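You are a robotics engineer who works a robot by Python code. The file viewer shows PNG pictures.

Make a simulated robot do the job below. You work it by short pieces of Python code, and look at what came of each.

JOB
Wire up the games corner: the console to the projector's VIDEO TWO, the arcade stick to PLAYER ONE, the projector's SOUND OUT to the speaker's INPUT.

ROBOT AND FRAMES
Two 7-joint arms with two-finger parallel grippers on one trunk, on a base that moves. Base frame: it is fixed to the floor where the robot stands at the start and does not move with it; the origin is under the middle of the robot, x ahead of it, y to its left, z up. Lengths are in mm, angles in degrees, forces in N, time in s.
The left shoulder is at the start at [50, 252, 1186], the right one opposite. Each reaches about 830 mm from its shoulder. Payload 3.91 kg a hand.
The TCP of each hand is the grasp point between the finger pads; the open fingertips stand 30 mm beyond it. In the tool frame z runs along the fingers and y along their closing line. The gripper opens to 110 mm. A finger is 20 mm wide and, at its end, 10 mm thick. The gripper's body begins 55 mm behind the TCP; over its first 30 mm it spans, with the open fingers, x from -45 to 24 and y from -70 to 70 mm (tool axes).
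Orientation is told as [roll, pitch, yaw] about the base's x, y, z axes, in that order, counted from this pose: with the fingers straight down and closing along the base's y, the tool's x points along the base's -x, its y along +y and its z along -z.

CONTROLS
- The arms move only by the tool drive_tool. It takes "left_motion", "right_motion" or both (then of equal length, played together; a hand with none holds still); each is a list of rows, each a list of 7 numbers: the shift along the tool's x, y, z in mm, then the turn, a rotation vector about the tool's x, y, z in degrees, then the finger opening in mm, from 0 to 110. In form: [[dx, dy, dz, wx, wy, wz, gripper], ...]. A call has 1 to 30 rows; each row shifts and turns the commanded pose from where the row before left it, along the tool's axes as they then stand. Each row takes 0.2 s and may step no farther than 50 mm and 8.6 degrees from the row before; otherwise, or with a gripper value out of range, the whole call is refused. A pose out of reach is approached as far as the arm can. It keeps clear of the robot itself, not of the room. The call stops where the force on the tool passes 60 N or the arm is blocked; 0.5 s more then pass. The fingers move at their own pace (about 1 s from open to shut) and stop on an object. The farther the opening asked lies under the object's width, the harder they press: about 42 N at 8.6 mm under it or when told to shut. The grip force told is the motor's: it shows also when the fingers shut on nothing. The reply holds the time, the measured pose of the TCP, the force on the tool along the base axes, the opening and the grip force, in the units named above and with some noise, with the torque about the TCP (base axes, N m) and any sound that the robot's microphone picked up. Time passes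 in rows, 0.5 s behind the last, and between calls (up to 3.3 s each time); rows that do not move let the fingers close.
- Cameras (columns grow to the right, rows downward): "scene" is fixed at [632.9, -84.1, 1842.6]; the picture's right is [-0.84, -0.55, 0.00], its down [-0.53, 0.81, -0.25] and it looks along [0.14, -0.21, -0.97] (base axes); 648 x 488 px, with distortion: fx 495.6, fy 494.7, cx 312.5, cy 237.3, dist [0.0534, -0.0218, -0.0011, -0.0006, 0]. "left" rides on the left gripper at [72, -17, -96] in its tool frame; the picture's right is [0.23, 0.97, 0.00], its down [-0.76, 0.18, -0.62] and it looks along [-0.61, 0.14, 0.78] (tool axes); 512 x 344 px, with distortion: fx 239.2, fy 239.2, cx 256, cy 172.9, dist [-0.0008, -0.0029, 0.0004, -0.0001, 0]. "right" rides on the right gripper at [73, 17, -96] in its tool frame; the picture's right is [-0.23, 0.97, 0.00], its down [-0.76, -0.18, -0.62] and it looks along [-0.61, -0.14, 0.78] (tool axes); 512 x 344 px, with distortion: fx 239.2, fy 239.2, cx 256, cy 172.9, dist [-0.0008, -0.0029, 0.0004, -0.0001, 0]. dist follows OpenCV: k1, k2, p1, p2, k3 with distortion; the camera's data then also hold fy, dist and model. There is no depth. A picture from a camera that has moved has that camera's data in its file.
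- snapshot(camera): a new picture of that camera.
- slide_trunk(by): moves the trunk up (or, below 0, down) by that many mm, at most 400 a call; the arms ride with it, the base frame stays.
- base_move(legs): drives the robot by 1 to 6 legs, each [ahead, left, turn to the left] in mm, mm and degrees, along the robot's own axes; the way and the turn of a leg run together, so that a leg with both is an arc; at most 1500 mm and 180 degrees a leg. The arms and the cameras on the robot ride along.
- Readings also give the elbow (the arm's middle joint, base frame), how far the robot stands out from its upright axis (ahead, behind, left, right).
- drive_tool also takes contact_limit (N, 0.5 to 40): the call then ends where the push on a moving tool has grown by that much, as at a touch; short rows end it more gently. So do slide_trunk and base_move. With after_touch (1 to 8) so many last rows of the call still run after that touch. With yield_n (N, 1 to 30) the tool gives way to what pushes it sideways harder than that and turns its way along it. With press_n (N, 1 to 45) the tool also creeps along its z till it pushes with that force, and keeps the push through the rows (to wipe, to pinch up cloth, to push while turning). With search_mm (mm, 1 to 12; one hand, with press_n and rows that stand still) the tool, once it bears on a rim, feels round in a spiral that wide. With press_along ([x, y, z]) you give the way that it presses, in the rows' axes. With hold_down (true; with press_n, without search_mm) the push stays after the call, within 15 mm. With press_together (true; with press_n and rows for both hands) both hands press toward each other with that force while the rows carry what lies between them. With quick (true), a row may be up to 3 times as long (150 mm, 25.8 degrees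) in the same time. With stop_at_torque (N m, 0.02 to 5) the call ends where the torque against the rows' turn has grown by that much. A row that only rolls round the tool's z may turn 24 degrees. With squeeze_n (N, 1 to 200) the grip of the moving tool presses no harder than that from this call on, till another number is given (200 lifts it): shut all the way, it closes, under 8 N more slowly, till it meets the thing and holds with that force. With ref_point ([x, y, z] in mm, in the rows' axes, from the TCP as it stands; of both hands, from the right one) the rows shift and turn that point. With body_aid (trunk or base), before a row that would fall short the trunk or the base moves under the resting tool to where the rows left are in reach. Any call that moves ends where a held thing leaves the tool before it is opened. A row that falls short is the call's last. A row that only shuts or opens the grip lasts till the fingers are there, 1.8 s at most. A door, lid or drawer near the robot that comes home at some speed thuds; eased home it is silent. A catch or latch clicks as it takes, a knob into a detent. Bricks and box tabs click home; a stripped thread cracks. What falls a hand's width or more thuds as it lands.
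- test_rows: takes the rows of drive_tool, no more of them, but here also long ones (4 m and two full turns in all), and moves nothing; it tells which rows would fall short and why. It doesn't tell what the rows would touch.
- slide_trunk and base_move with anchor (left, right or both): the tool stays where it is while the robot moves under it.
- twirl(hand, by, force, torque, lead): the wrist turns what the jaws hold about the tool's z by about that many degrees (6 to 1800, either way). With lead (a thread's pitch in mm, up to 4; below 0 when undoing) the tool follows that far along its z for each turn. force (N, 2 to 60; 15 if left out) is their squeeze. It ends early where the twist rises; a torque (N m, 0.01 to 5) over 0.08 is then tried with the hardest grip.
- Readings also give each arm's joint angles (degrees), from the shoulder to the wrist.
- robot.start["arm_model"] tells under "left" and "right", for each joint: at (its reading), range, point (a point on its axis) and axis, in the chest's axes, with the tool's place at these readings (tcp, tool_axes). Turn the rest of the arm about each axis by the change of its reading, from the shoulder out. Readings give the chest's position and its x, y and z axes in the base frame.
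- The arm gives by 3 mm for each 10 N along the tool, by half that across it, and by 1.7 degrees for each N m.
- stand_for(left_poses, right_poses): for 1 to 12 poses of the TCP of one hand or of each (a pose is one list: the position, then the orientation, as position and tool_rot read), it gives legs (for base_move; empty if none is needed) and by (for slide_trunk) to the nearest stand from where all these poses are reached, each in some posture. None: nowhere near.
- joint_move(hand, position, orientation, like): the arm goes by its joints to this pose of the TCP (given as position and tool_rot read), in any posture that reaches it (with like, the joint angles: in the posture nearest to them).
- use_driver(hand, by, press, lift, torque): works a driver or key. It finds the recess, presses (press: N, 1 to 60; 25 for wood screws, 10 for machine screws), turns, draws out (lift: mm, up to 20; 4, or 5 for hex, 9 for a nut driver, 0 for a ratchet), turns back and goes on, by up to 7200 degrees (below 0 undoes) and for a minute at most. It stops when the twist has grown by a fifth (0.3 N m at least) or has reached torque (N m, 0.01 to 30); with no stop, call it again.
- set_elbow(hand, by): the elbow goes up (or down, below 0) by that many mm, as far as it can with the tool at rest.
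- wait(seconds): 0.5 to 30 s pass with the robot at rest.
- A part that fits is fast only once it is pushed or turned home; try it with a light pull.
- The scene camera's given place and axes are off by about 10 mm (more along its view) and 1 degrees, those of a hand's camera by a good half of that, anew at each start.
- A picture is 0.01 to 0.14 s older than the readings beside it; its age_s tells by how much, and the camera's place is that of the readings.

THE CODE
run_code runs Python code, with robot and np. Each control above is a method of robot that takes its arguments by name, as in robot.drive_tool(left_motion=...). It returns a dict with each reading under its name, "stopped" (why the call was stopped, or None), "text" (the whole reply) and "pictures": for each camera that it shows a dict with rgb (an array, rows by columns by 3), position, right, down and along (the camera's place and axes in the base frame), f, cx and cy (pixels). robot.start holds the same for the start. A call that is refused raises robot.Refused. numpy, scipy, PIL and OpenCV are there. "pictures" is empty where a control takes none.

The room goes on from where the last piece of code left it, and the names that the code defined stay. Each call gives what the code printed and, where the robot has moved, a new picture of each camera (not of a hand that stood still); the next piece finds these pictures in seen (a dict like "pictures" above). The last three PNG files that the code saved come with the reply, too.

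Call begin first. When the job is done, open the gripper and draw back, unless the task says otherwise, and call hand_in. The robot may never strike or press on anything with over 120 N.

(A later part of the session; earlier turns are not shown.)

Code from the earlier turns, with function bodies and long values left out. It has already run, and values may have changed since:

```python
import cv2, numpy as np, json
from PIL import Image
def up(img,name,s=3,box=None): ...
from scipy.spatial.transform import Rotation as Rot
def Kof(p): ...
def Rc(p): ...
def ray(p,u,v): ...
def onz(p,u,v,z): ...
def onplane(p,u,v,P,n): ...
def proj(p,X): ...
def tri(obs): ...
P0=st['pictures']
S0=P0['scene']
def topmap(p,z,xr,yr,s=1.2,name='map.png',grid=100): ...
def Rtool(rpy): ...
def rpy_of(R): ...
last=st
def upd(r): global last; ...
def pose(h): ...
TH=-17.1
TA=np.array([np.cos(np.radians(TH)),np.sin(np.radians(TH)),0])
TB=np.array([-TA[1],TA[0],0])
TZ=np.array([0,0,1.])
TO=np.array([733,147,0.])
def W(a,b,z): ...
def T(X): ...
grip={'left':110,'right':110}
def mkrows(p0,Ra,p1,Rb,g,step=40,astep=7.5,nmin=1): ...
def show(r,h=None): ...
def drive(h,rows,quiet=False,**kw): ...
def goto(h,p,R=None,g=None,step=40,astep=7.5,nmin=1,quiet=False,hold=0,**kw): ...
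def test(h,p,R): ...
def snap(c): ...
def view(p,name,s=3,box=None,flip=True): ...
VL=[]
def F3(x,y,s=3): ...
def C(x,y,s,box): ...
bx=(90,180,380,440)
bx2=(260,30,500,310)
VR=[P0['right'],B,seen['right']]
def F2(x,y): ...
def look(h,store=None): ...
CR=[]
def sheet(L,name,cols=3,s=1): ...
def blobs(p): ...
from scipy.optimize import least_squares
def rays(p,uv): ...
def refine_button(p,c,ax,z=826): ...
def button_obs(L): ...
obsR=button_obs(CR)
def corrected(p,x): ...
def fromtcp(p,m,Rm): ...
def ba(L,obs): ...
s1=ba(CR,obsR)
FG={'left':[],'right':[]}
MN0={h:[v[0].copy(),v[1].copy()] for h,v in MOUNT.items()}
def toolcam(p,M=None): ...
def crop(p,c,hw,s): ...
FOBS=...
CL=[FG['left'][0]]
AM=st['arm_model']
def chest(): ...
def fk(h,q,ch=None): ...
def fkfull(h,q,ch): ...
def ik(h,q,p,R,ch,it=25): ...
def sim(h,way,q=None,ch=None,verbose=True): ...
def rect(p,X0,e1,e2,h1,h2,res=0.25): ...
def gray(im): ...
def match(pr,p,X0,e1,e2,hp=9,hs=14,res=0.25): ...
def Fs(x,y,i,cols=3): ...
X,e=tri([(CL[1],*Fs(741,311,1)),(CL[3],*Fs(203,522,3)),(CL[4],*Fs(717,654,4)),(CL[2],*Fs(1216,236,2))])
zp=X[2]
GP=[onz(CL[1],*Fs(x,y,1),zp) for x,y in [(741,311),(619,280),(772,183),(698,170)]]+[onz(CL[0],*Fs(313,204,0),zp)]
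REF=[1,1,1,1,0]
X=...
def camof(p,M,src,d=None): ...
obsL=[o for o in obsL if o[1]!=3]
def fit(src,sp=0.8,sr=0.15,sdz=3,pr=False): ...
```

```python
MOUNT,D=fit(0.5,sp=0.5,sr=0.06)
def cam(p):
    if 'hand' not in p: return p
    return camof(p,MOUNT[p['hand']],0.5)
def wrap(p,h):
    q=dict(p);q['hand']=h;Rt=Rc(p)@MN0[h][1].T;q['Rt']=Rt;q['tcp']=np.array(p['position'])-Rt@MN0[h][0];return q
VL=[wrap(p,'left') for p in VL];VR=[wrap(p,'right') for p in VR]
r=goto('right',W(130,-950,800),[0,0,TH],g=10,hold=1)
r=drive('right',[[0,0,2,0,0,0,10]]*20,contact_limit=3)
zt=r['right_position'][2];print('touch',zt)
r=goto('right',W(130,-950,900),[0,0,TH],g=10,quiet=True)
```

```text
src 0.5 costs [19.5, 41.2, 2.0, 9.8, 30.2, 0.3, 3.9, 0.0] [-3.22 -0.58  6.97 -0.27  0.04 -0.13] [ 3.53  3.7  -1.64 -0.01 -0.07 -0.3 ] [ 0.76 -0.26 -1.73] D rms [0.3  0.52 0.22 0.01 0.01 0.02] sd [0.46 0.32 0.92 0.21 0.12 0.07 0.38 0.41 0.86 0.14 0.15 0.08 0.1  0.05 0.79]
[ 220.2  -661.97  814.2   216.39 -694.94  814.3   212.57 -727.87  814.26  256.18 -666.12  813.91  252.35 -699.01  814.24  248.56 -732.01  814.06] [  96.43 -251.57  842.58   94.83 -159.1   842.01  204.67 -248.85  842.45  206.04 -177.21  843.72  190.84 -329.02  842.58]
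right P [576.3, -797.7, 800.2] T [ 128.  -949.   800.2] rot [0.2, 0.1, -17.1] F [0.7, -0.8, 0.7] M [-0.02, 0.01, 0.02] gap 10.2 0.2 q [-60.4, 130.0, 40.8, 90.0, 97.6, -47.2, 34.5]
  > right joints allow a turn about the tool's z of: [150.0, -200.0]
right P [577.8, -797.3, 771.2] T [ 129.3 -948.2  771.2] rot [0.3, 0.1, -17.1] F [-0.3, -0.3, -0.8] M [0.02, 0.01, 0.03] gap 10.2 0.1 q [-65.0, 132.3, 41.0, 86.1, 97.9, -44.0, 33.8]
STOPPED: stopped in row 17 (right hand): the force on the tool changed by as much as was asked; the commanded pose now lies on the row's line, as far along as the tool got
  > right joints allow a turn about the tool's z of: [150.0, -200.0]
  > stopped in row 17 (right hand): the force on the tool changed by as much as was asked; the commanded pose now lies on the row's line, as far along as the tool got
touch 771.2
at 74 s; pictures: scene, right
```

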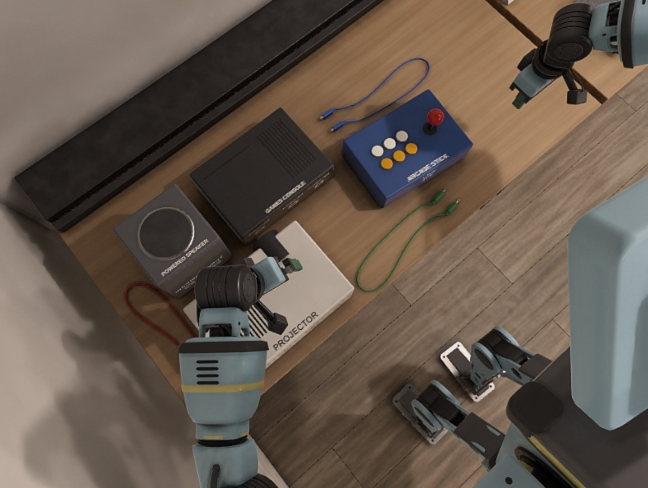

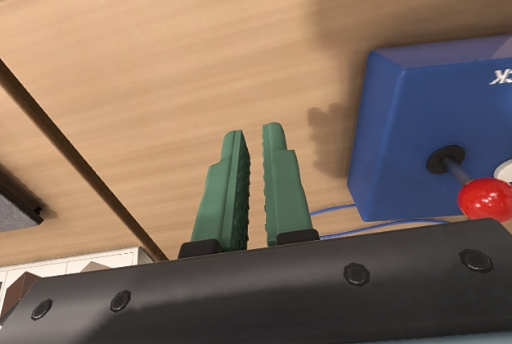

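```python
V=[cam(p) for p in VL];print(len(V),[T(p['tcp']).round(0) for p in VL])
A,G1,G2=V[2],V[4],V[5];G0=V[3]
def t3(n,*o):
    X,e=tri(list(o));print(n,T(X).round(1),e);return X
PT={}
PT['conFRt']=t3('con top FR',(A,*F3(1435,712)),(G1,*F3(1378,858)),(G2,*F3(1070,603)))
PT['conFRb']=t3('con bot FR',(A,*F3(1362,795)),(G1,*F3(1270,902)),(G2,*F3(1018,688)))
PT['conFLt']=t3('con top FL',(G1,*F3(607,692)),(G2,*F3(347,570)))
PT['conBLt']=t3('con top BL',(A,*F3(925,447)),(G1,*F3(737,365)))
PT['p2']=t3('P2',(A,*F3(1309,747)),(G1,*F3(1185,858)),(G2,*F3(928,651)))
PT['p1']=t3('P1',(G1,*F3(974,811)),(G2,*F3(735,642)))
PT['vo']=t3('VO',(G1,*F3(728,756)),(G2,*F3(494,630)))
PT['inp']=t3('INPUT',(G1,*F3(447,692)),(G2,*F3(196,617)),(G0,282,19),(cam(CL[6]),*Fs(651,232,1)))
PT['ph']=t3('PHONES',(G1,*F3(298,660)),(G2,*F3(30,608)),(G0,339,34),(cam(CL[6]),*Fs(599,299,1)))
PT['spFLt']=t3('spk top FL',(A,*F3(577,420)),(G0,395,104))
PT['spFRt']=t3('spk top FR',(A,*F3(865,470)),(G0,236,68))
PT['spBRt']=t3('spk top BR',(A,*F3(888,352)),(G0,219,171))
PT['prBR']=t3('prj top BR',(A,*F3(1170,702)),(G1,*F3(900,897)),(G2,*F3(602,679)))
PT['prBRb']=t3('prj bot BR',(G2,*F3(650,800)),(cam(VR[1]),*F2(893,273)))
PT['prBL']=t3('prj top BL',(A,*F3(543,583)),(G1,*F3(12,685)))
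for n,a,b in [('V2',(176,172),(175,76)),('V1',(238,182.5),(224,88)),('SO',(301,193),(274,98))]: PT[n]=t3(n,(V[0],*a),(V[1],*b))
print('lens',T(onz(G1,*F3(570,775),842)),T(onz(G1,*F3(650,772),848)),T(onz(G1,*F3(762,825),825)),T(onz(G2,*F3(340,611),848)))
t3('lens tip',(G1,*F3(640,772)),(G2,*F3(350,610)))
print('table corner',T(onz(cam(wrap(P0['left'],'left')),243,188,742)))
```

```text
7 [array([ -51., -322.,  887.]), array([ -59., -282.,  999.]), array([ 102., -268., 1008.]), array([ 102., -269., 1007.]), array([ 277., -260., 1011.]), array([ 270., -382.,  961.]), array([ 232., -472.,  931.])]
con top FR [ 295.9 -470.9  877.9] [73.6, 46.7, 27.3]
con bot FR [ 295.9 -467.4  828. ] [78.6, 55.2, 23.6]
con top FL [ 322.2 -198.4  850.8] [25.8, 25.8]
con top BL [  43.8 -292.4 1105.9] [41.4, 41.4]
P2 [ 285.5 -428.5  860. ] [76.3, 56.6, 20.6]
P1 [ 346.4 -343.9  803.7] [20.4, 20.4]
VO [ 326.5 -246.5  820.8] [27.3, 27.3]
INPUT [ 187.7 -232.9  930.4] [82.9, 60.6, 126.2, 28.1]
PHONES [ 182.7 -201.1  935.7] [81.4, 58.1, 121.9, 20.2]
spk top FL [   2.7 -281.7 1082.9] [0.9, 0.9]
spk top FR [   1.6 -281.2 1084.1] [0.6, 0.6]
spk top BR [  -2.2 -281.2 1085.4] [0.5, 0.5]
prj top BR [ 236.8 -345.3  906.9] [69.4, 58.2, 17.7]
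prj bot BR [ 296.3 -328.6  708.7] [16.2, 16.2]
prj top BL [ 200.8 -155.4  943.7] [50.7, 50.7]
V2 [  49.6 -382.3  781.3] [1.3, 1.3]
V1 [  53.9 -314.4  775.8] [0.5, 0.5]
SO [  44.  -242.8  785.7] [0.6, 0.6]
lens [ 318.33 -181.22  842.  ] [ 323.72 -211.02  848.  ] [ 327.49 -254.05  825.  ] [ 282.68 -226.9   848.  ]
lens tip [ 303.6 -214.9  845.6] [18.4, 18.4]
table corner [ -3.04 -19.84 742.  ]
at 74 s; pictures: none, as the robot has not moved
```

```python
A,G0,G1,G2=V[2],V[4],V[5],V[6]
PT['conFRt']=t3('con top FR',(A,*F3(1435,712)),(G1,*F3(1378,858)),(G2,*F3(1070,603)))
PT['conFRb']=t3('con bot FR',(A,*F3(1362,795)),(G1,*F3(1270,902)),(G2,*F3(1018,688)))
PT['conFLt']=t3('con top FL',(G1,*F3(607,692)),(G2,*F3(347,570)))
PT['conBLt']=t3('con top BL',(A,*F3(925,447)),(G1,*F3(737,365)))
PT['p2']=t3('P2',(A,*F3(1309,747)),(G1,*F3(1185,858)),(G2,*F3(928,651)))
PT['p1']=t3('P1',(G1,*F3(974,811)),(G2,*F3(735,642)))
PT['vo']=t3('VO',(G1,*F3(728,756)),(G2,*F3(494,630)))
PT['inp']=t3('INPUT',(G1,*F3(447,692)),(G2,*F3(196,617)),(G0,282,19),(cam(CL[6]),*Fs(651,232,1)))
PT['ph']=t3('PHONES',(G1,*F3(298,660)),(G2,*F3(30,608)),(G0,339,34),(cam(CL[6]),*Fs(599,299,1)))
PT['spFLt']=t3('spk top FL',(A,*F3(577,420)),(G0,395,104))
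PT['spFRt']=t3('spk top FR',(A,*F3(865,470)),(G0,236,68))
PT['spBRt']=t3('spk top BR',(A,*F3(888,352)),(G0,219,171))
PT['prBR']=t3('prj top BR',(A,*F3(1170,702)),(G1,*F3(900,897)),(G2,*F3(602,679)))
PT['prBRb']=t3('prj bot BR',(G2,*F3(650,800)),(cam(VR[1]),*F2(893,273)))
PT['prBL']=t3('prj top BL',(A,*F3(543,583)),(G1,*F3(12,685)))
print('lens',T(onz(G1,*F3(570,775),842)),T(onz(G1,*F3(650,772),848)),T(onz(G1,*F3(762,825),825)),T(onz(G2,*F3(340,611),848)))
t3('lens tip',(G1,*F3(640,772)),(G2,*F3(350,610)))
for n,a in [('V2',(176,172)),('V1',(238,182.5)),('SO',(301,193))]: print(n,T(onplane(V[0],*a,W(45,0,0),TA)))
print('prj bottom', T(onz(V[0],100+1345/5,130+0,742)) if 0 else '', T(onz(V[0],420-1345/5,260-545/5,742)),T(onz(V[0],420-445/5,260-390/5,742)))
print('bar',T(onz(G1,*F3(800,362),742)),T(onz(G1,*F3(1500,490),742)))
```

```text
con top FR [ 291.4 -569.3  816.3] [0.8, 0.2, 0.7]
con bot FR [ 292.1 -572.4  746.6] [0.6, 1.4, 1.0]
con top FL [ 289.9 -314.3  813.9] [0.7, 0.7]
con top BL [ 476.3 -314.4  811.7] [1.6, 1.6]
P2 [ 290.5 -528.8  777.3] [1.0, 0.6, 0.8]
P1 [ 289.6 -453.2  778.6] [0.3, 0.3]
VO [ 288.6 -358.3  778.9] [0.0, 0.0]
INPUT [ 288.9 -235.9  775.7] [0.3, 0.2, 0.8, 0.4]
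PHONES [ 287.7 -166.3  776.5] [0.8, 0.7, 0.4, 0.5]
spk top FL [ 281.5 -137.5  906.5] [0.4, 0.4]
spk top FR [ 288.  -277.   901.5] [0.1, 0.1]
spk top BR [ 446.4 -276.2  892.5] [0.5, 0.5]
prj top BR [ 240.  -422.6  842.5] [2.0, 1.0, 1.0]
prj bot BR [ 237.5 -423.5  745.1] [0.6, 0.6]
prj top BL [ 235.6 -133.9  840.8] [0.7, 0.7]
lens [ 250.93 -322.24  842.  ] [ 255.54 -346.6   848.  ] [ 254.74 -380.26  825.  ] [ 254.69 -343.66  848.  ]
lens tip [ 256.8 -343.1  843.9] [0.8, 0.8]
V2 [  45.   -382.06  787.65]
V1 [  45.   -315.78  786.69]
SO [  45.   -242.75  785.34]
prj bottom  [  58.62 -423.33  742.  ] [  53.88 -190.63  742.  ]
bar [ 571.16 -330.61  742.  ] [ 553.47 -749.19  742.  ]
at 74 s; pictures: none, as the robot has not moved
```

```python
Bc=cam(VR[1]);L0=cam(wrap(P0['left'],'left'))
for q in [(420,492),(640,470),(830,449)]: print('skirting',T(onz(Bc,*F2(*q),0)))
for q in [(575,1030),(680,855),(790,690)]: print('skirting L0 left edge',T(onz(L0,*F3(*q),90)))
for q in [(630,1030),(720,870),(800,735)]: print('skirting L0 bottom',T(onz(L0,*F3(*q),0)))
PT['redA']=t3('red A tip',(A,*F3(182,985)),(L0,*F3(932,380)))
print(T(onz(L0,*F3(1012,405),750)),T(onz(L0,*F3(932,380),750)))
sp=[(PT['spFLt'],C(268,420,4,bx)),(PT['spFRt'],C(516,233,4,bx)),(PT['prBL'],C(376,515,4,bx)),(PT['prBR'],C(822,163,4,bx)),(PT['conFRt'],C(294,543,4,bx2)),(PT['conBLt'],(190.5,174.5)),
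 (W(220.2,-662,814.2),C(507,535,4,bx2)),(W(212.6,-727.9,814.2),C(605,474,4,bx2)),(W(256.2,-666.1,814.2),C(469,483,4,bx2)),(W(248.6,-732,814.2),C(568,424,4,bx2)),
 (W(96.4,-251.6,842.5),C(733,588,4,bx)),(W(94.8,-159.1,842.5),C(584,711,4,bx)),(W(204.7,-248.9,842.5),C(602,419,4,bx)),(W(-3,-20,742),(209.5,438.5))]
s=least_squares(lambda x:np.r_[np.ravel([proj(corrected(S0,x),X)-uv for X,uv in sp]),x/[15,15,25,1.5,1.5,1.5]],np.zeros(6),loss='soft_l1');print(s.x,s.fun.round(1))
SX=s.x
def scam(p): return corrected(p,SX)
def tmap(p,z,ar,br,s=1.5,name='map.png',grid=50,lines=True):
    As=np.arange(ar[1],ar[0],-1/s);Bs=np.arange(br[1],br[0],-1/s);Am,Bm=np.meshgrid(As,Bs,indexing='ij')
    X=TO+Am[...,None]*TA+Bm[...,None]*TB+z*TZ
    uv=proj(p,X.reshape(-1,3)).reshape(Am.shape+(2,)).astype(np.float32)
    im=cv2.remap(p['rgb'],uv[...,0],uv[...,1],cv2.INTER_CUBIC);ov=im.copy()
    for a in range(int(np.ceil(ar[0]/grid))*grid,int(ar[1]),grid):
        r=int(round((ar[1]-a)*s));cv2.line(ov,(0,r),(im.shape[1] if lines else 12,r),(0,255,255),1);cv2.putText(im,str(a),(2,r-2),0,0.42,(255,255,0),1);cv2.putText(ov,str(a),(2,r-2),0,0.42,(255,255,0),1)
    for b in range(int(np.ceil(br[0]/grid))*grid,int(br[1]),grid):
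        c=int(round((br[1]-b)*s));cv2.line(ov,(c,0),(c,im.shape[0] if lines else 12),(0,255,255),1);cv2.putText(im,str(b),(c+2,12),0,0.42,(255,255,0),1);cv2.putText(ov,str(b),(c+2,12),0,0.42,(255,255,0),1)
    im=cv2.addWeighted(im,.72,ov,.28,0)
    if name: Image.fromarray(im).save(name)
    return im
_=tmap(scam(S0),748,(-50,600),(-950,60))
```

```text
skirting [-633.5    34.97    0.  ]
skirting [25.28 40.31  0.  ]
skirting [596.08  52.49   0.  ]
skirting L0 left edge [-262.91   68.2    90.  ]
skirting L0 left edge [-73.61  70.45  90.  ]
skirting L0 left edge [168.04  60.52  90.  ]
skirting L0 bottom [-238.01   33.89    0.  ]
skirting L0 bottom [-49.66  35.92   0.  ]
skirting L0 bottom [153.51  33.05   0.  ]
red A tip [ 69.5 -50.4 751.3] [0.8, 0.8]
[ 74.66 -88.74 750.  ] [ 71.79 -49.34 750.  ]
[ 14.33 -18.57  14.02  -0.2   -0.92  -0.63] [ 4.5  0.3  0.9 -0.2 -0.6  0.5 -0.2 -1.  -0.  -0.4 -0.3 -1.1 -0.2  0.3  0.2  0.4  0.   0.5 -0.   0.3 -0.4 -0.9 -0.4 -0.5 -1.7  0.1  7.5  2.   1.  -1.2  0.6
 -0.1 -0.6 -0.4]
at 74 s; pictures: map.png
```

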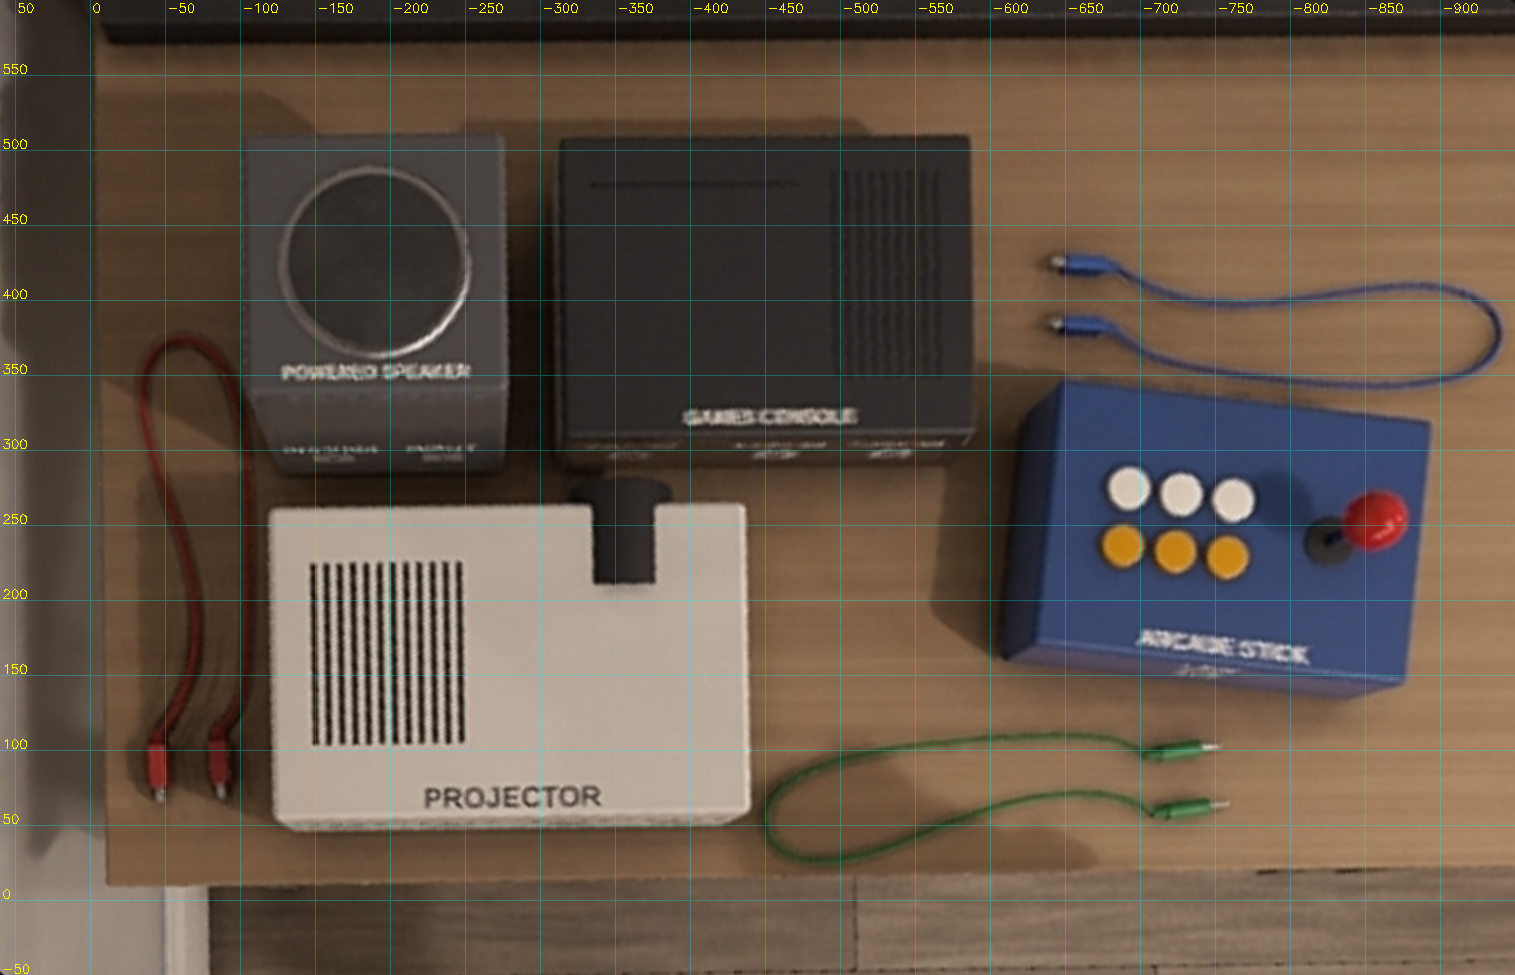

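```python
def lgo(p,R=None,lim=-55,**kw):
    Rr=pose('left')[1] if R is None else R
    q,eb,em=sim('left',[(np.array(p,float),Rr)],verbose=False)
    if eb>lim: raise RuntimeError('elbow would reach b=%.0f'%eb)
    r=goto('left',p,R,**kw);print('   elbow',T(r['left_elbow']).round(0));return r
r=lgo(W(120,-260,915),[0,-20,TH],quiet=True,lim=-30)
r=upd(robot.set_elbow(hand='left',by=-250));print(T(r['left_elbow']),r['left_joint angles'])
sim('left',[(W(40,-120,915),[0,-20,TH]),(W(50,-70,840),[0,-20,TH]),(W(85,-47,772),[0,0,TH])])
```

```text
Traceback (most recent call last):
  File "code26", line 7, in <module>
    r=lgo(W(120,-260,915),[0,-20,TH],quiet=True,lim=-30)
  File "code26", line 5, in lgo
    if eb>lim: raise RuntimeError('elbow would reach b=%.0f'%eb)
               ^^^^^^^^^^^^^^^^^^^^^^^^^^^^^^^^^^^^^^^^^^^^^^^^^
RuntimeError: elbow would reach b=-28
at 74 s; pictures: none, as the robot has not moved
```

```python
r=upd(robot.set_elbow(hand='left',by=-150));print(T(r['left_elbow']),r['left_joint angles'],r['stopped'])
r=lgo(W(120,-260,915),[0,-20,TH],quiet=True)
r=upd(robot.set_elbow(hand='left',by=-80));print(T(r['left_elbow']),r['left_joint angles'])
sim('left',[(W(40,-120,915),[0,-20,TH]),(W(50,-70,840),[0,-20,TH]),(W(85,-47,772),[0,0,TH])])
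```

```text
[-113.34 -163.14  958.9 ] [55.9, 27.3, -14.3, 95.4, 55.3, -112.7, 15.7] None
   elbow [-172.  -92.  969.]
[-178.66 -187.52  904.4 ] [40.4, 22.3, -6.0, 119.2, 24.4, -113.8, 17.1]
sim [  40. -120.  915.] q [  22.   33.   21.  125.   40. -110.    4.] elbow [-276. -118.  913.] max b -118 min z 903 err 0.0
sim [ 50. -70. 840.] q [ 17.  32.  22. 111.  38. -95.  -6.] elbow [-299. -121.  909.] max b -119 min z 909 err 0.0
sim [ 85. -47. 772.] q [  35.   36.    6.   83.   34. -100.   -9.] elbow [-215. -111.  932.] max b -111 min z 916 err 0.0
at 78 s; pictures: scene, left
```

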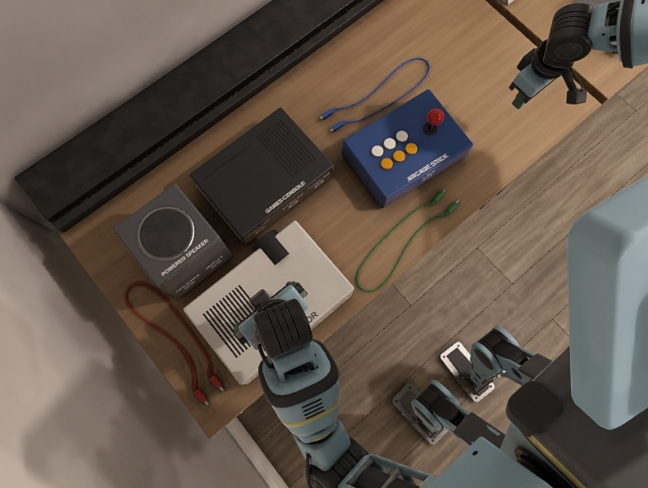

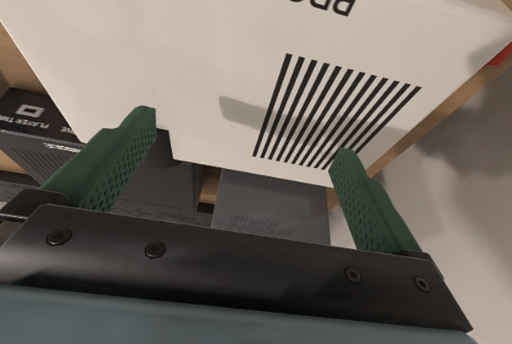

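```python
r=lgo(W(40,-100,915),[0,-20,TH],g=70,quiet=True)
RV=[]
r=lgo(W(45,-62,850),[0,-20,TH],g=70,quiet=True)
r=lgo(W(45,-62,800),[0,-20,TH],g=70,hold=1,step=25);look('left',RV)
r=lgo(W(95,-60,810),[0,0,TH],g=70,hold=1,step=25);look('left',RV)
def zoom(p,X,hw=40,s=8,name=None,gam=0.75,marks=(),flip=True):
    q=cam(p);im,o=crop(p,proj(q,X),hw,s);im=np.clip((im/255.)**gam*255,0,255).astype(np.uint8)
    for m in marks: cv2.circle(im,tuple(int(round(v)) for v in (proj(q,m)-o+.5)*s-.5),3,(0,255,255),-1)
    if flip: im=np.ascontiguousarray(im[::-1,::-1])
    p['z']=(o,hw,s,flip)
    if name: Image.fromarray(im).save(name)
    return im
def Z(p,x,y,k=0):
    o,hw,s,flip=p['z'];x=x-k*2*hw*s
    if flip: x=2*hw*s-1-x;y=2*hw*s-1-y
    return (cam(p),o[0]+(x+.5)/s-.5,o[1]+(y+.5)/s-.5)
def zs(L,X,name='z.png',hw=40,s=8,**kw): Image.fromarray(np.hstack([zoom(p,X,hw,s,**kw) for p in L])).save(name)
zs(RV,W(85,-68,750),hw=64,s=6)
```

```text
elbow [-308.  -45.  982.]
Traceback (most recent call last):
  File "code28", line 4, in <module>
    r=lgo(W(45,-62,850),[0,-20,TH],g=70,quiet=True)
  File "code26", line 5, in lgo
    if eb>lim: raise RuntimeError('elbow would reach b=%.0f'%eb)
               ^^^^^^^^^^^^^^^^^^^^^^^^^^^^^^^^^^^^^^^^^^^^^^^^^
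RuntimeError: elbow would reach b=-48
at 80 s; pictures: scene, left
```

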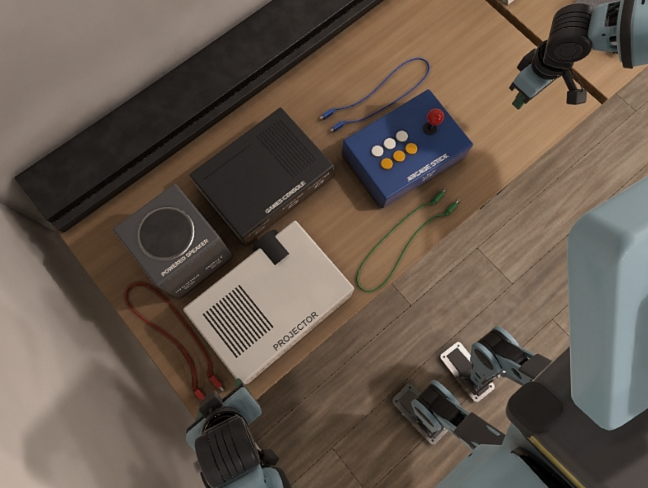

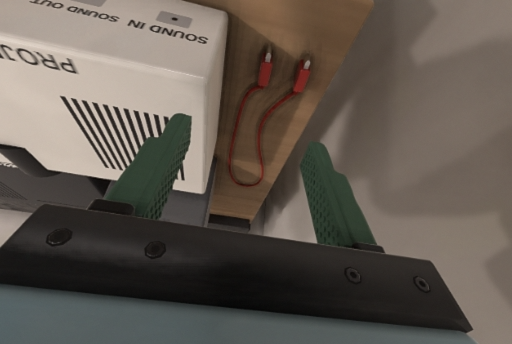

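```python
r=upd(robot.base_move(legs=[[30,-85,0]]));print(T(list(r['robot x, y, heading'][:2])+[0]),T(r['left_elbow']),T(r['left_position']))
r=lgo(W(45,-75,915),[0,-20,TH],g=70,quiet=True,lim=-45)
r=upd(robot.set_elbow(hand='left',by=-40));print(T(r['left_elbow']),r['left_joint angles'])
r=lgo(W(45,-62,850),[0,-20,TH],g=70,quiet=True)
r=lgo(W(45,-62,800),[0,-20,TH],g=70,hold=1,step=25);look('left',RV)
r=lgo(W(95,-60,810),[0,0,TH],g=70,hold=1,step=25);look('left',RV)
def zoom(p,X,hw=40,s=8,name=None,gam=0.75,marks=(),flip=True):
    q=cam(p);im,o=crop(p,proj(q,X),hw,s);im=np.clip((im/255.)**gam*255,0,255).astype(np.uint8)
    for m in marks: cv2.circle(im,tuple(int(round(v)) for v in (proj(q,m)-o+.5)*s-.5),3,(0,255,255),-1)
    if flip: im=np.ascontiguousarray(im[::-1,::-1])
    p['z']=(o,hw,s,flip)
    if name: Image.fromarray(im).save(name)
    return im
def Z(p,x,y):
    o,hw,s,flip=p['z'];x=x%(2*hw*s);y=y%(2*hw*s)
    if flip: x=2*hw*s-1-x;y=2*hw*s-1-y
    return (cam(p),o[0]+(x+.5)/s-.5,o[1]+(y+.5)/s-.5)
def zs(L,X,name='z.png',hw=40,s=8,**kw): Image.fromarray(np.hstack([zoom(p,X,hw,s,**kw) for p in L])).save(name)
zs(RV,W(85,-68,750),hw=64,s=6)
```

```text
[-327.12 -648.35    0.  ] [-279.78 -130.54  982.7 ] [  69.6  -186.79  915.5 ]
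   elbow [-311. -122.  999.]
[-281.29 -152.87  955.8 ] [14.1, 42.8, 36.4, 108.7, 51.0, -101.4, -11.1]
   elbow [-298. -168.  939.]
left P [757.3, 73.8, 800.9] T [ 44.7 -62.8 800.9] rot [-0.3, -20.1, -16.9] F [0.3, -0.8, 0.2] M [0.0, -0.01, -0.02] gap 70.2 0.0 q [10.9, 35.8, 31.4, 97.4, 44.3, -85.6, -19.9]
  > left joints allow a turn about the tool's z of: [180.0, -300.0]
   elbow [-301. -186.  924.]
left P [805.0, 62.5, 810.1] T [ 93.7 -59.6 810.1] rot [0.2, 0.1, -16.9] F [0.2, -0.1, 0.0] M [-0.03, -0.01, -0.03] gap 70.2 0.0 q [34.1, 44.1, 9.9, 79.0, 39.8, -101.2, -14.9]
  > left joints allow a turn about the tool's z of: [170.0, -250.0]
   elbow [-196. -157.  962.]
at 86 s; pictures: scene, right, left, z.png
```

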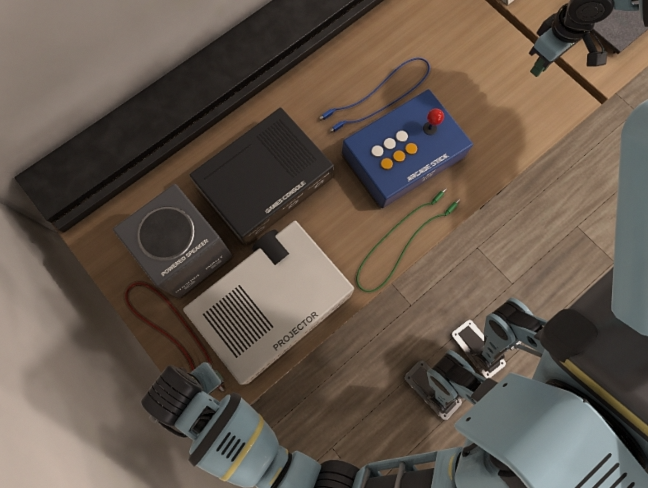

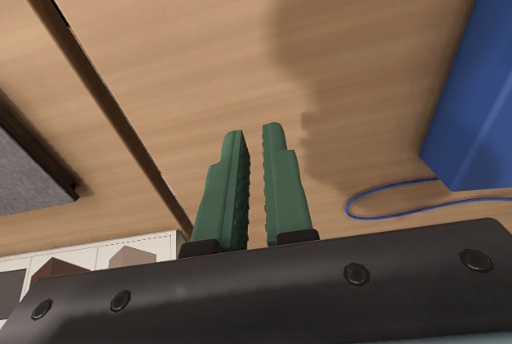

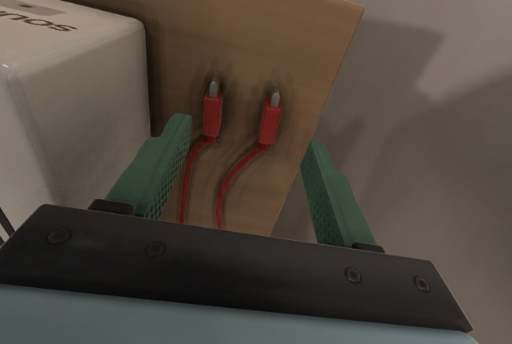

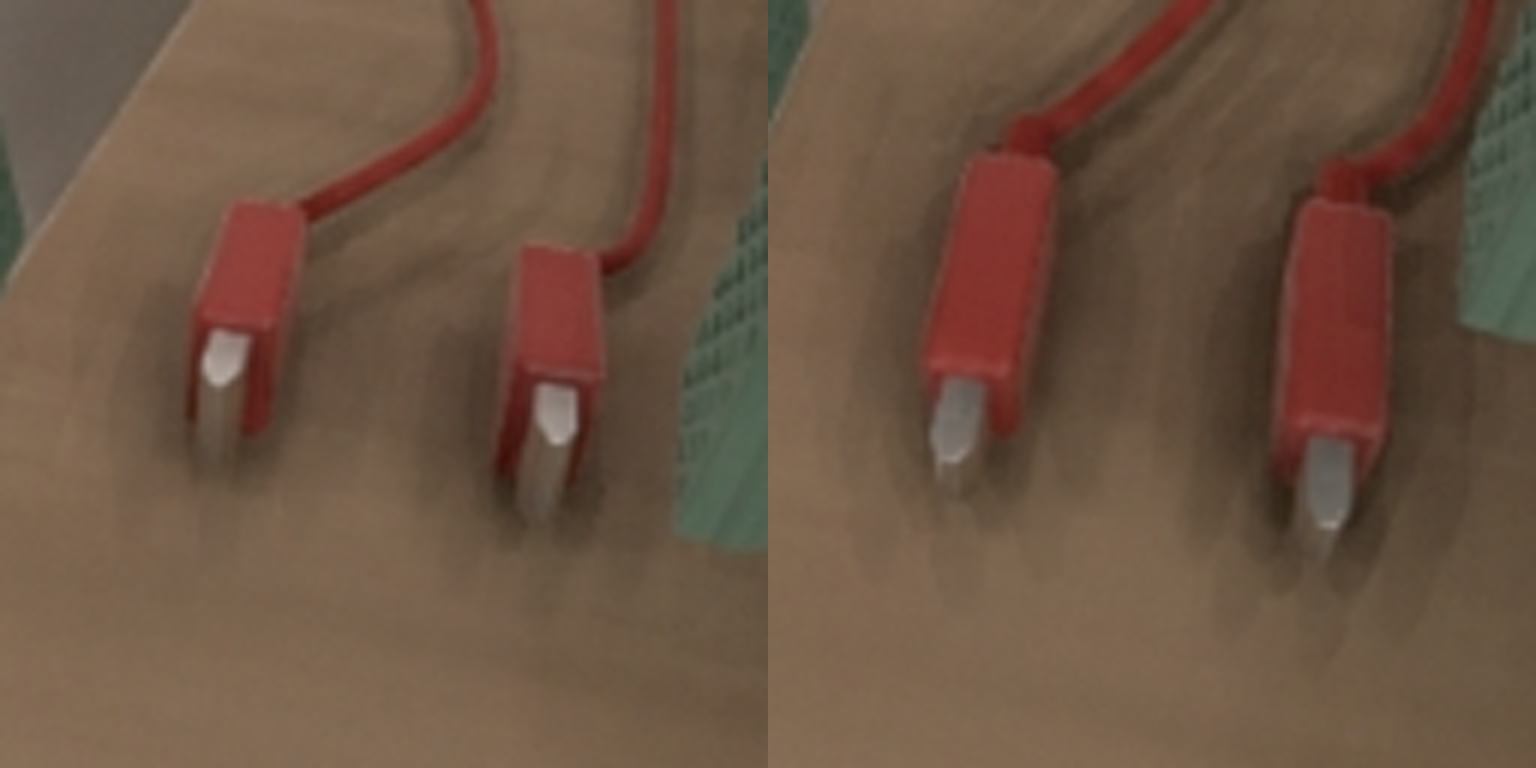

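```python
a_,b_=RV
for n,u,v in [('A top FL',(198,318),(925,362)),('A top FR',(277,322),(1015,371)),('A top BL',(230,202),(972,153)),('A top BR',(304,207),(1056,162)),('A tip top',(218,386),(950,461)),('A bot FR',(264,435),(1016,434)),
 ('B top FL',(512,369),(1284,415)),('B top FR',(603,377),(1385,424)),('B top BL',(522,245),(1302,200)),('B top BR',(600,252),(1391,209)),('B tip top',(560,446),(1326,527))]:
    t3(n,Z(a_,*u),Z(b_,*v))
r=lgo(W(20,-62,860),[0,-15,TH],g=70,quiet=True)
r=lgo(W(-40,-100,860),[0,-25,TH],g=70,quiet=True)
PV=[]
r=lgo(W(10,-245,800),[0,-35,TH],g=70,hold=1);look('left',PV)
r=lgo(W(10,-375,800),[0,-35,TH],g=70,hold=1);look('left',PV)
Image.fromarray(np.hstack([zoom(PV[0],W(55,-243,777),48,8),zoom(PV[1],W(55,-382,777),48,8)])).save('a.png')
```

```text
A top FL [ 77.9 -44.4 759. ] [0.4, 0.4]
A top FR [ 78.7 -54.3 760.3] [0.2, 0.2]
A top BL [104.7 -41.9 759.2] [0.1, 0.1]
A top BR [105.1 -52.2 760.5] [0.1, 0.1]
A tip top [ 68.8 -49.7 756.9] [0.2, 0.2]
A bot FR [ 78.6 -54.  742.2] [0.4, 0.4]
B top FL [ 81.3 -83.3 758.6] [0.1, 0.1]
B top FR [ 82.5 -93.9 759.2] [0.3, 0.3]
B top BL [107.1 -81.9 759.9] [0.5, 0.5]
B top BR [107.8 -92.2 760.7] [0.5, 0.5]
B tip top [ 71.2 -89.6 756.7] [0.5, 0.5]
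   elbow [-305. -167.  946.]
   elbow [-380. -226.  917.]
left P [669.0, -89.9, 799.6] T [   8.5 -245.2  799.6] rot [-0.2, -34.8, -16.8] F [0.4, 0.4, -0.1] M [0.01, 0.01, 0.02] gap 70.2 0.0 q [-2.8, 8.7, 26.4, 129.9, 27.7, -76.4, -14.1]
  > left joints allow a turn about the tool's z of: [250.0, -40.0]
   elbow [-385. -332.  875.]
left P [633.3, -214.5, 799.6] T [  11.  -374.8  799.6] rot [0.0, -34.8, -17.3] F [1.0, -0.8, 0.4] M [0.01, 0.06, -0.01] gap 70.2 0.0 q [-4.2, -5.7, 7.2, 136.9, 3.8, -76.6, -9.6]
  > left joints allow a turn about the tool's z of: [250.0, 0.0]
   elbow [-393. -422.  872.]
at 91 s; pictures: scene, left, a.png
```

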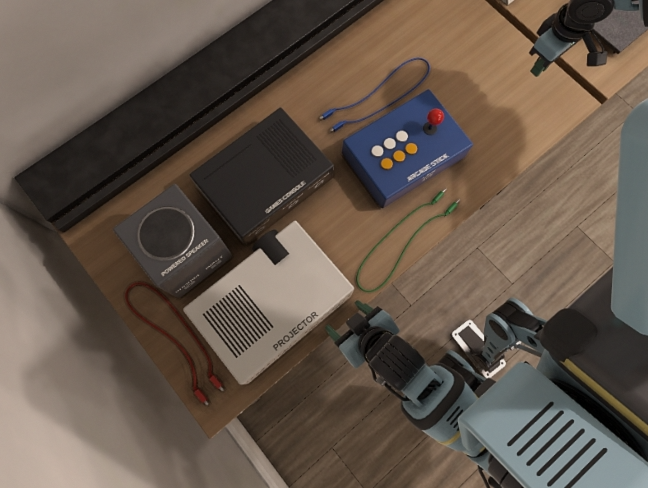

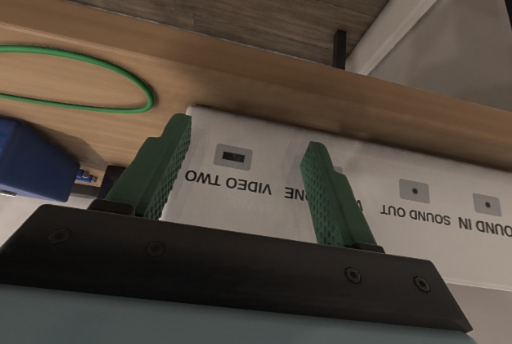

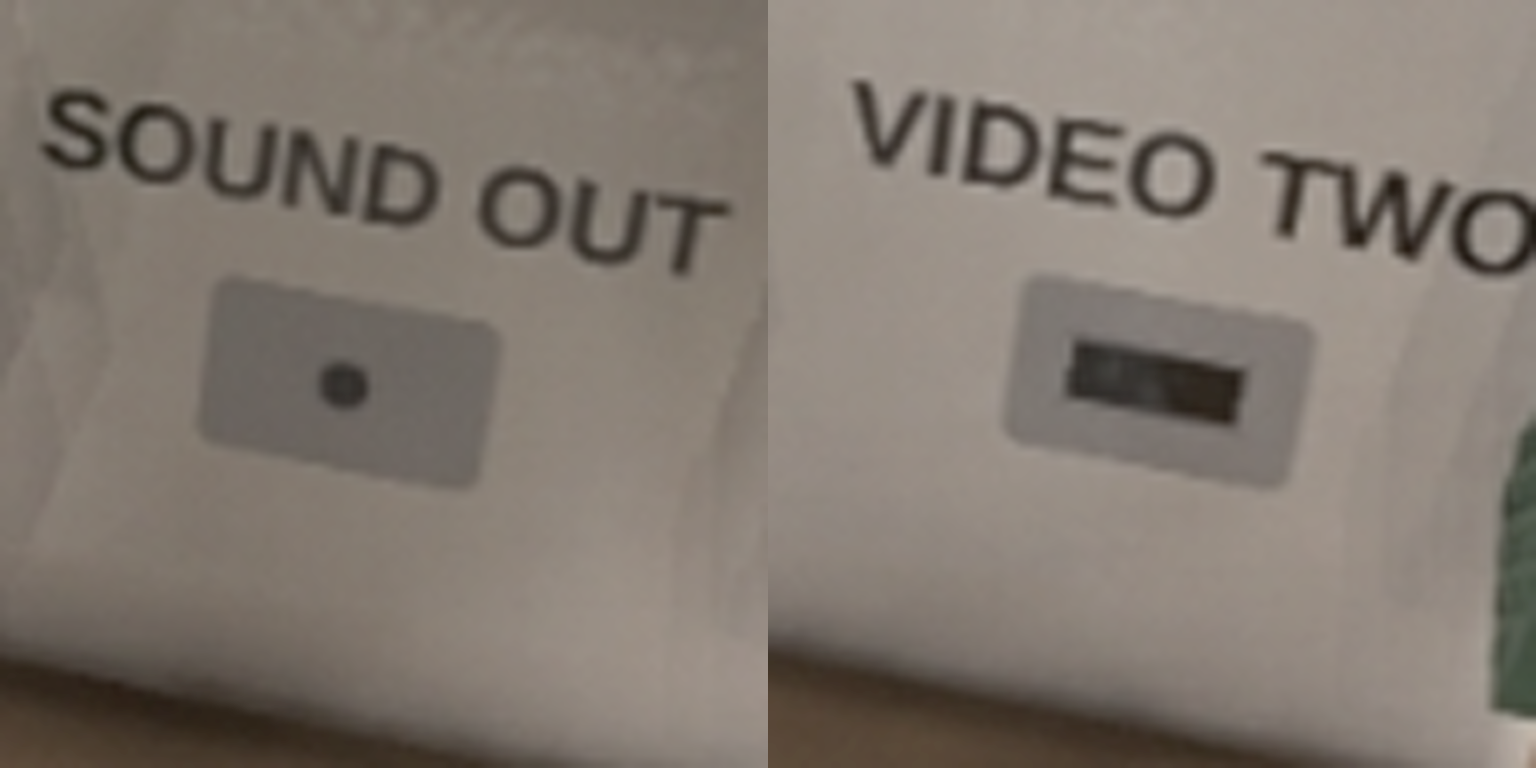

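```python
PT['SO']=t3('SO',Z(PV[0],343,386),(cam(PV[1]),415,190.5))
print(T(onplane(*Z(PV[1],1155,383),PT['SO'],TA)),[T(onplane(*Z(PV[1],*q),PT['SO'],TA)).round(1) for q in [(1074,338),(1247,368),(1238,428),(1065,396)]])
r=lgo(W(0,-400,900),[0,-30,TH],g=70,quiet=True)
r=lgo(W(200,-445,920),[0,-5,TH],g=66,quiet=True)
r=lgo(W(268,-445,890),[0,0,TH],g=66,hold=1)
p=look('left');view(p,'a.png',2)
```

```text
SO [  49.6 -240.2  777.8] [0.1, 0.1]
[  49.61 -383.06  778.88] [array([  49.6, -375.5,  781.5]), array([  49.6, -390.6,  781.8]), array([  49.6, -390.8,  776.3]), array([  49.6, -375.5,  776.1])]
   elbow [-368. -411.  866.]
   elbow [ -16. -209. 1082.]
left P [856.7, -355.9, 889.3] T [ 266.1 -444.3  889.3] rot [0.0, 0.2, -17.2] F [-0.3, -0.2, 0.2] M [0.01, 0.0, 0.01] gap 66.0 0.1 q [89.3, 26.9, -70.0, 71.0, 68.5, -92.3, 40.2]
  > left joints allow a turn about the tool's z of: [210.0, -160.0]
   elbow [  15. -270. 1080.]
at 98 s; pictures: scene, left, a.png
```

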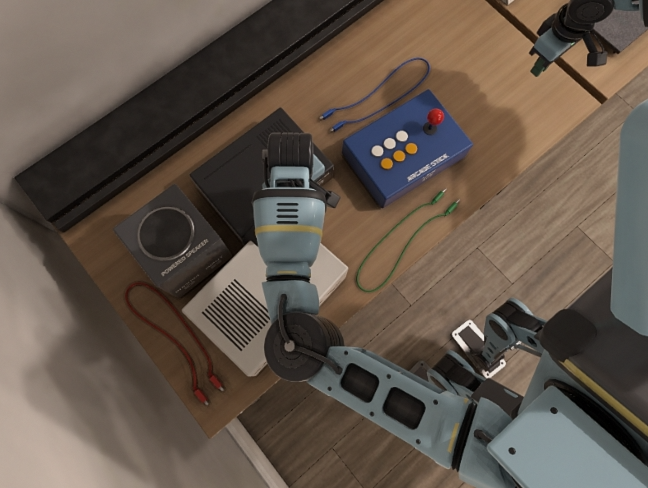

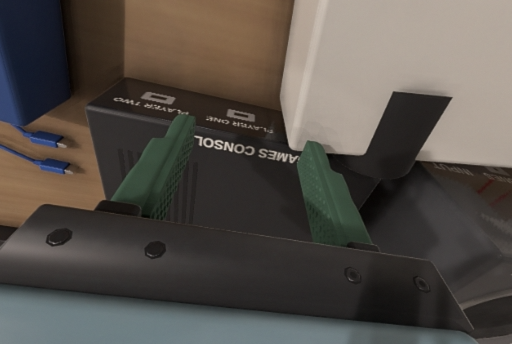

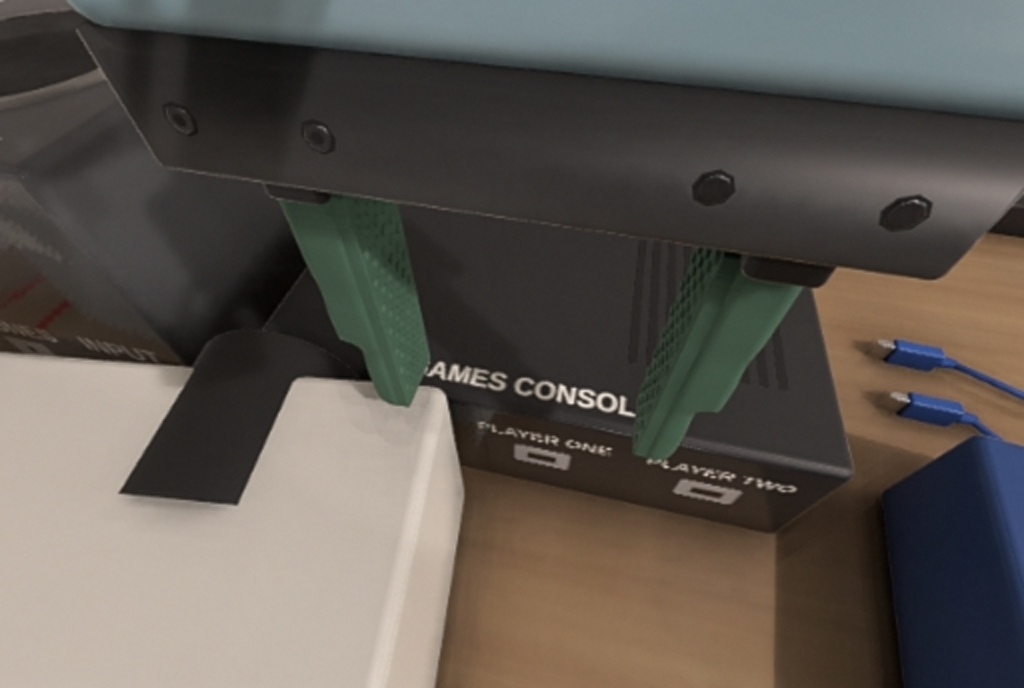

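```python
class MoveErr(Exception): pass
def goto(h,p,R=None,g=None,step=40,astep=7.5,nmin=1,quiet=False,hold=0,tol=5,**kw):
    p0,Ra=pose(h)
    if R is None: R=Ra
    R=np.array(R,float)
    if R.shape==(3,): R=Rtool(R)
    if g is None: g=grip[h]
    rows=mkrows(p0,Ra,np.array(p,float),R,g,step,astep,nmin)+[[0,0,0,0,0,0,g]]*hold
    for i in range(0,len(rows),30):
        r=drive(h,rows[i:i+30],quiet=True,**kw)
        if r.get('stopped') or 'out of reach' in r['text']: break
    p1,R1=pose(h);e=np.linalg.norm(p1-p);ea=np.degrees(Rot.from_matrix(R1.T@R).magnitude())
    extra=[l for l in r['text'].split('\n') if not l.startswith(('left_','right_','t:','trunk travel','robot x','stands out','chest','left joints allow','right joints allow'))]
    print(h[0].upper(),T(p1).round(1),(np.array(last[h+'_tool_rot'])-[0,0,TH]).round(1),'F',Tv(r[h+'_contact_force']).round(1),'gap',r[h+'_finger_gap'],'elb',T(r[h+'_elbow']).round(0),'q',np.round(r[h+'_joint angles']).astype(int),*extra)
    if tol and (e>tol or ea>3 or r.get('stopped') or 'out of reach' in r['text']): raise MoveErr('missed by %.1f mm %.1f deg'%(e,ea))
    return r
def Tv(v): v=np.array(v,float);return np.array([v@TA,v@TB,v[2]])
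def lgo(p,R=None,lim=-55,**kw):
    r=goto('left',p,R,**kw)
    if T(r['left_elbow'])[1]>lim: raise MoveErr('elbow near wall')
    return r
def rgo(p,R=None,**kw): return goto('right',p,R,**kw)
S=scam(snap('scene'))
im1=tmap(scam(S0),842,(0,500),(-620,-80),s=1.4,name=None);im2=tmap(S,842,(0,500),(-620,-80),s=1.4,name=None)
Image.fromarray(np.hstack([im1,im2])).save('map.png')
q=cam(p)
print('prj BR',T(onz(q,*F2(440,388),842)),'bot',T(onz(q,*F2(464,492),742)),'lens',T(onz(q,*F2(270,330),848)),'con FR',T(onz(q,*F2(853,474),813)),'P1',T(onplane(q,*F2(542,458),PT['p1'],TA)))
```

```text
prj BR [ 275.69 -413.2   842.  ] bot [ 275.92 -414.66  742.  ] lens [ 281.73 -344.69  848.  ] con FR [ 292.54 -569.81  813.  ] P1 [ 289.55 -451.68  773.46]
at 98 s; pictures: map.png
```

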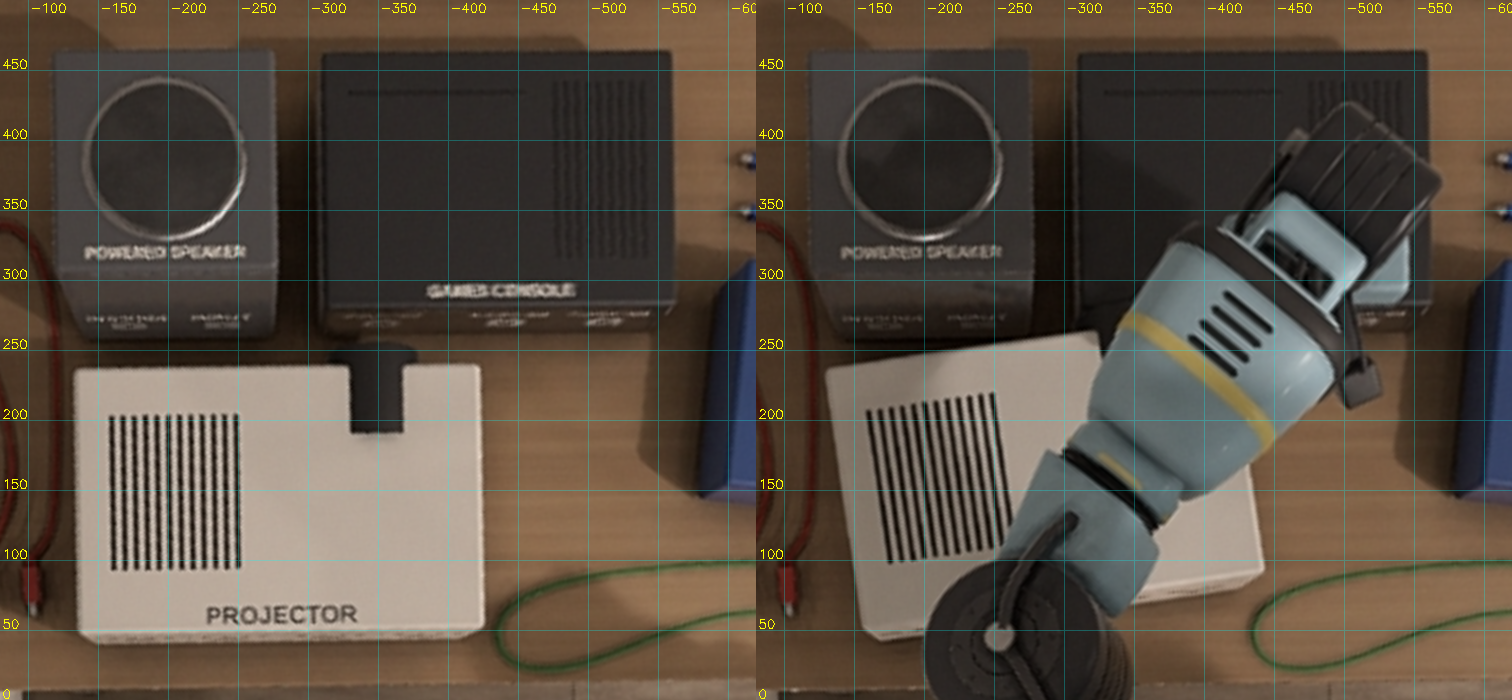

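```python
r=lgo(W(270,-447,890),[0,0,TH],g=2,hold=4)
r=lgo(W(270,-447,812),[0,0,TH],step=10,contact_limit=6)
r=lgo(W(295,-447,812),[0,0,TH],step=2,contact_limit=4,tol=0)
a0=T(pose('left')[0])[0]
r=lgo(W(a0+12,-447,812),[0,0,TH],step=3,contact_limit=35,tol=0)
p=look('left');view(p,'a.png',2)
```

```text
L [ 270.3 -446.9  891.6] [ 0.  -0.3  0.3] F [-0.5  1.1 -0.6] gap 0.0 elb [  18. -269. 1079.] q [ 90  26 -70  70  68 -92  40]
L [ 270.4 -448.1  811.3] [ 0.1 -0.2  0. ] F [-1.1  0.5  0.5] gap 0.0 elb [  13. -287. 1047.] q [ 84  23 -73  62  65 -83  37]
left P [866.7, -362.9, 811.4] T [ 277.7 -448.   811.4] rot [0.0, 0.1, -17.1] F [-2.1, 1.1, 1.8] M [0.01, -0.03, 0.02] gap 0.0 31.2 q [84.6, 21.8, -72.5, 58.8, 65.5, -83.1, 34.7]
STOPPED: stopped in row 7 (left hand): the force on the tool changed by as much as was asked; the commanded pose now lies on the row's line, as far along as the tool got
  > left joints allow a turn about the tool's z of: [210.0, -140.0]
  > stopped in row 7 (left hand): the force on the tool changed by as much as was asked; the commanded pose now lies on the row's line, as far along as the tool got
L [ 277.7 -448.   811.4] [0.  0.1 0. ] F [-2.3  0.4  1.8] gap 0.0 elb [  13. -297. 1053.] q [ 85  22 -72  59  66 -83  35] stopped in row 7 (left hand): the force on the tool changed by as much as was asked; the commanded pose now lies on the row's line, as far along as the tool got
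L [ 284.5 -446.9  810.1] [0.1 0.5 0.2] F [-19.1   0.8   2.5] gap 0.0 elb [  17. -307. 1050.] q [ 85  20 -72  55  66 -83  33]
at 106 s; pictures: scene, left, a.png
```

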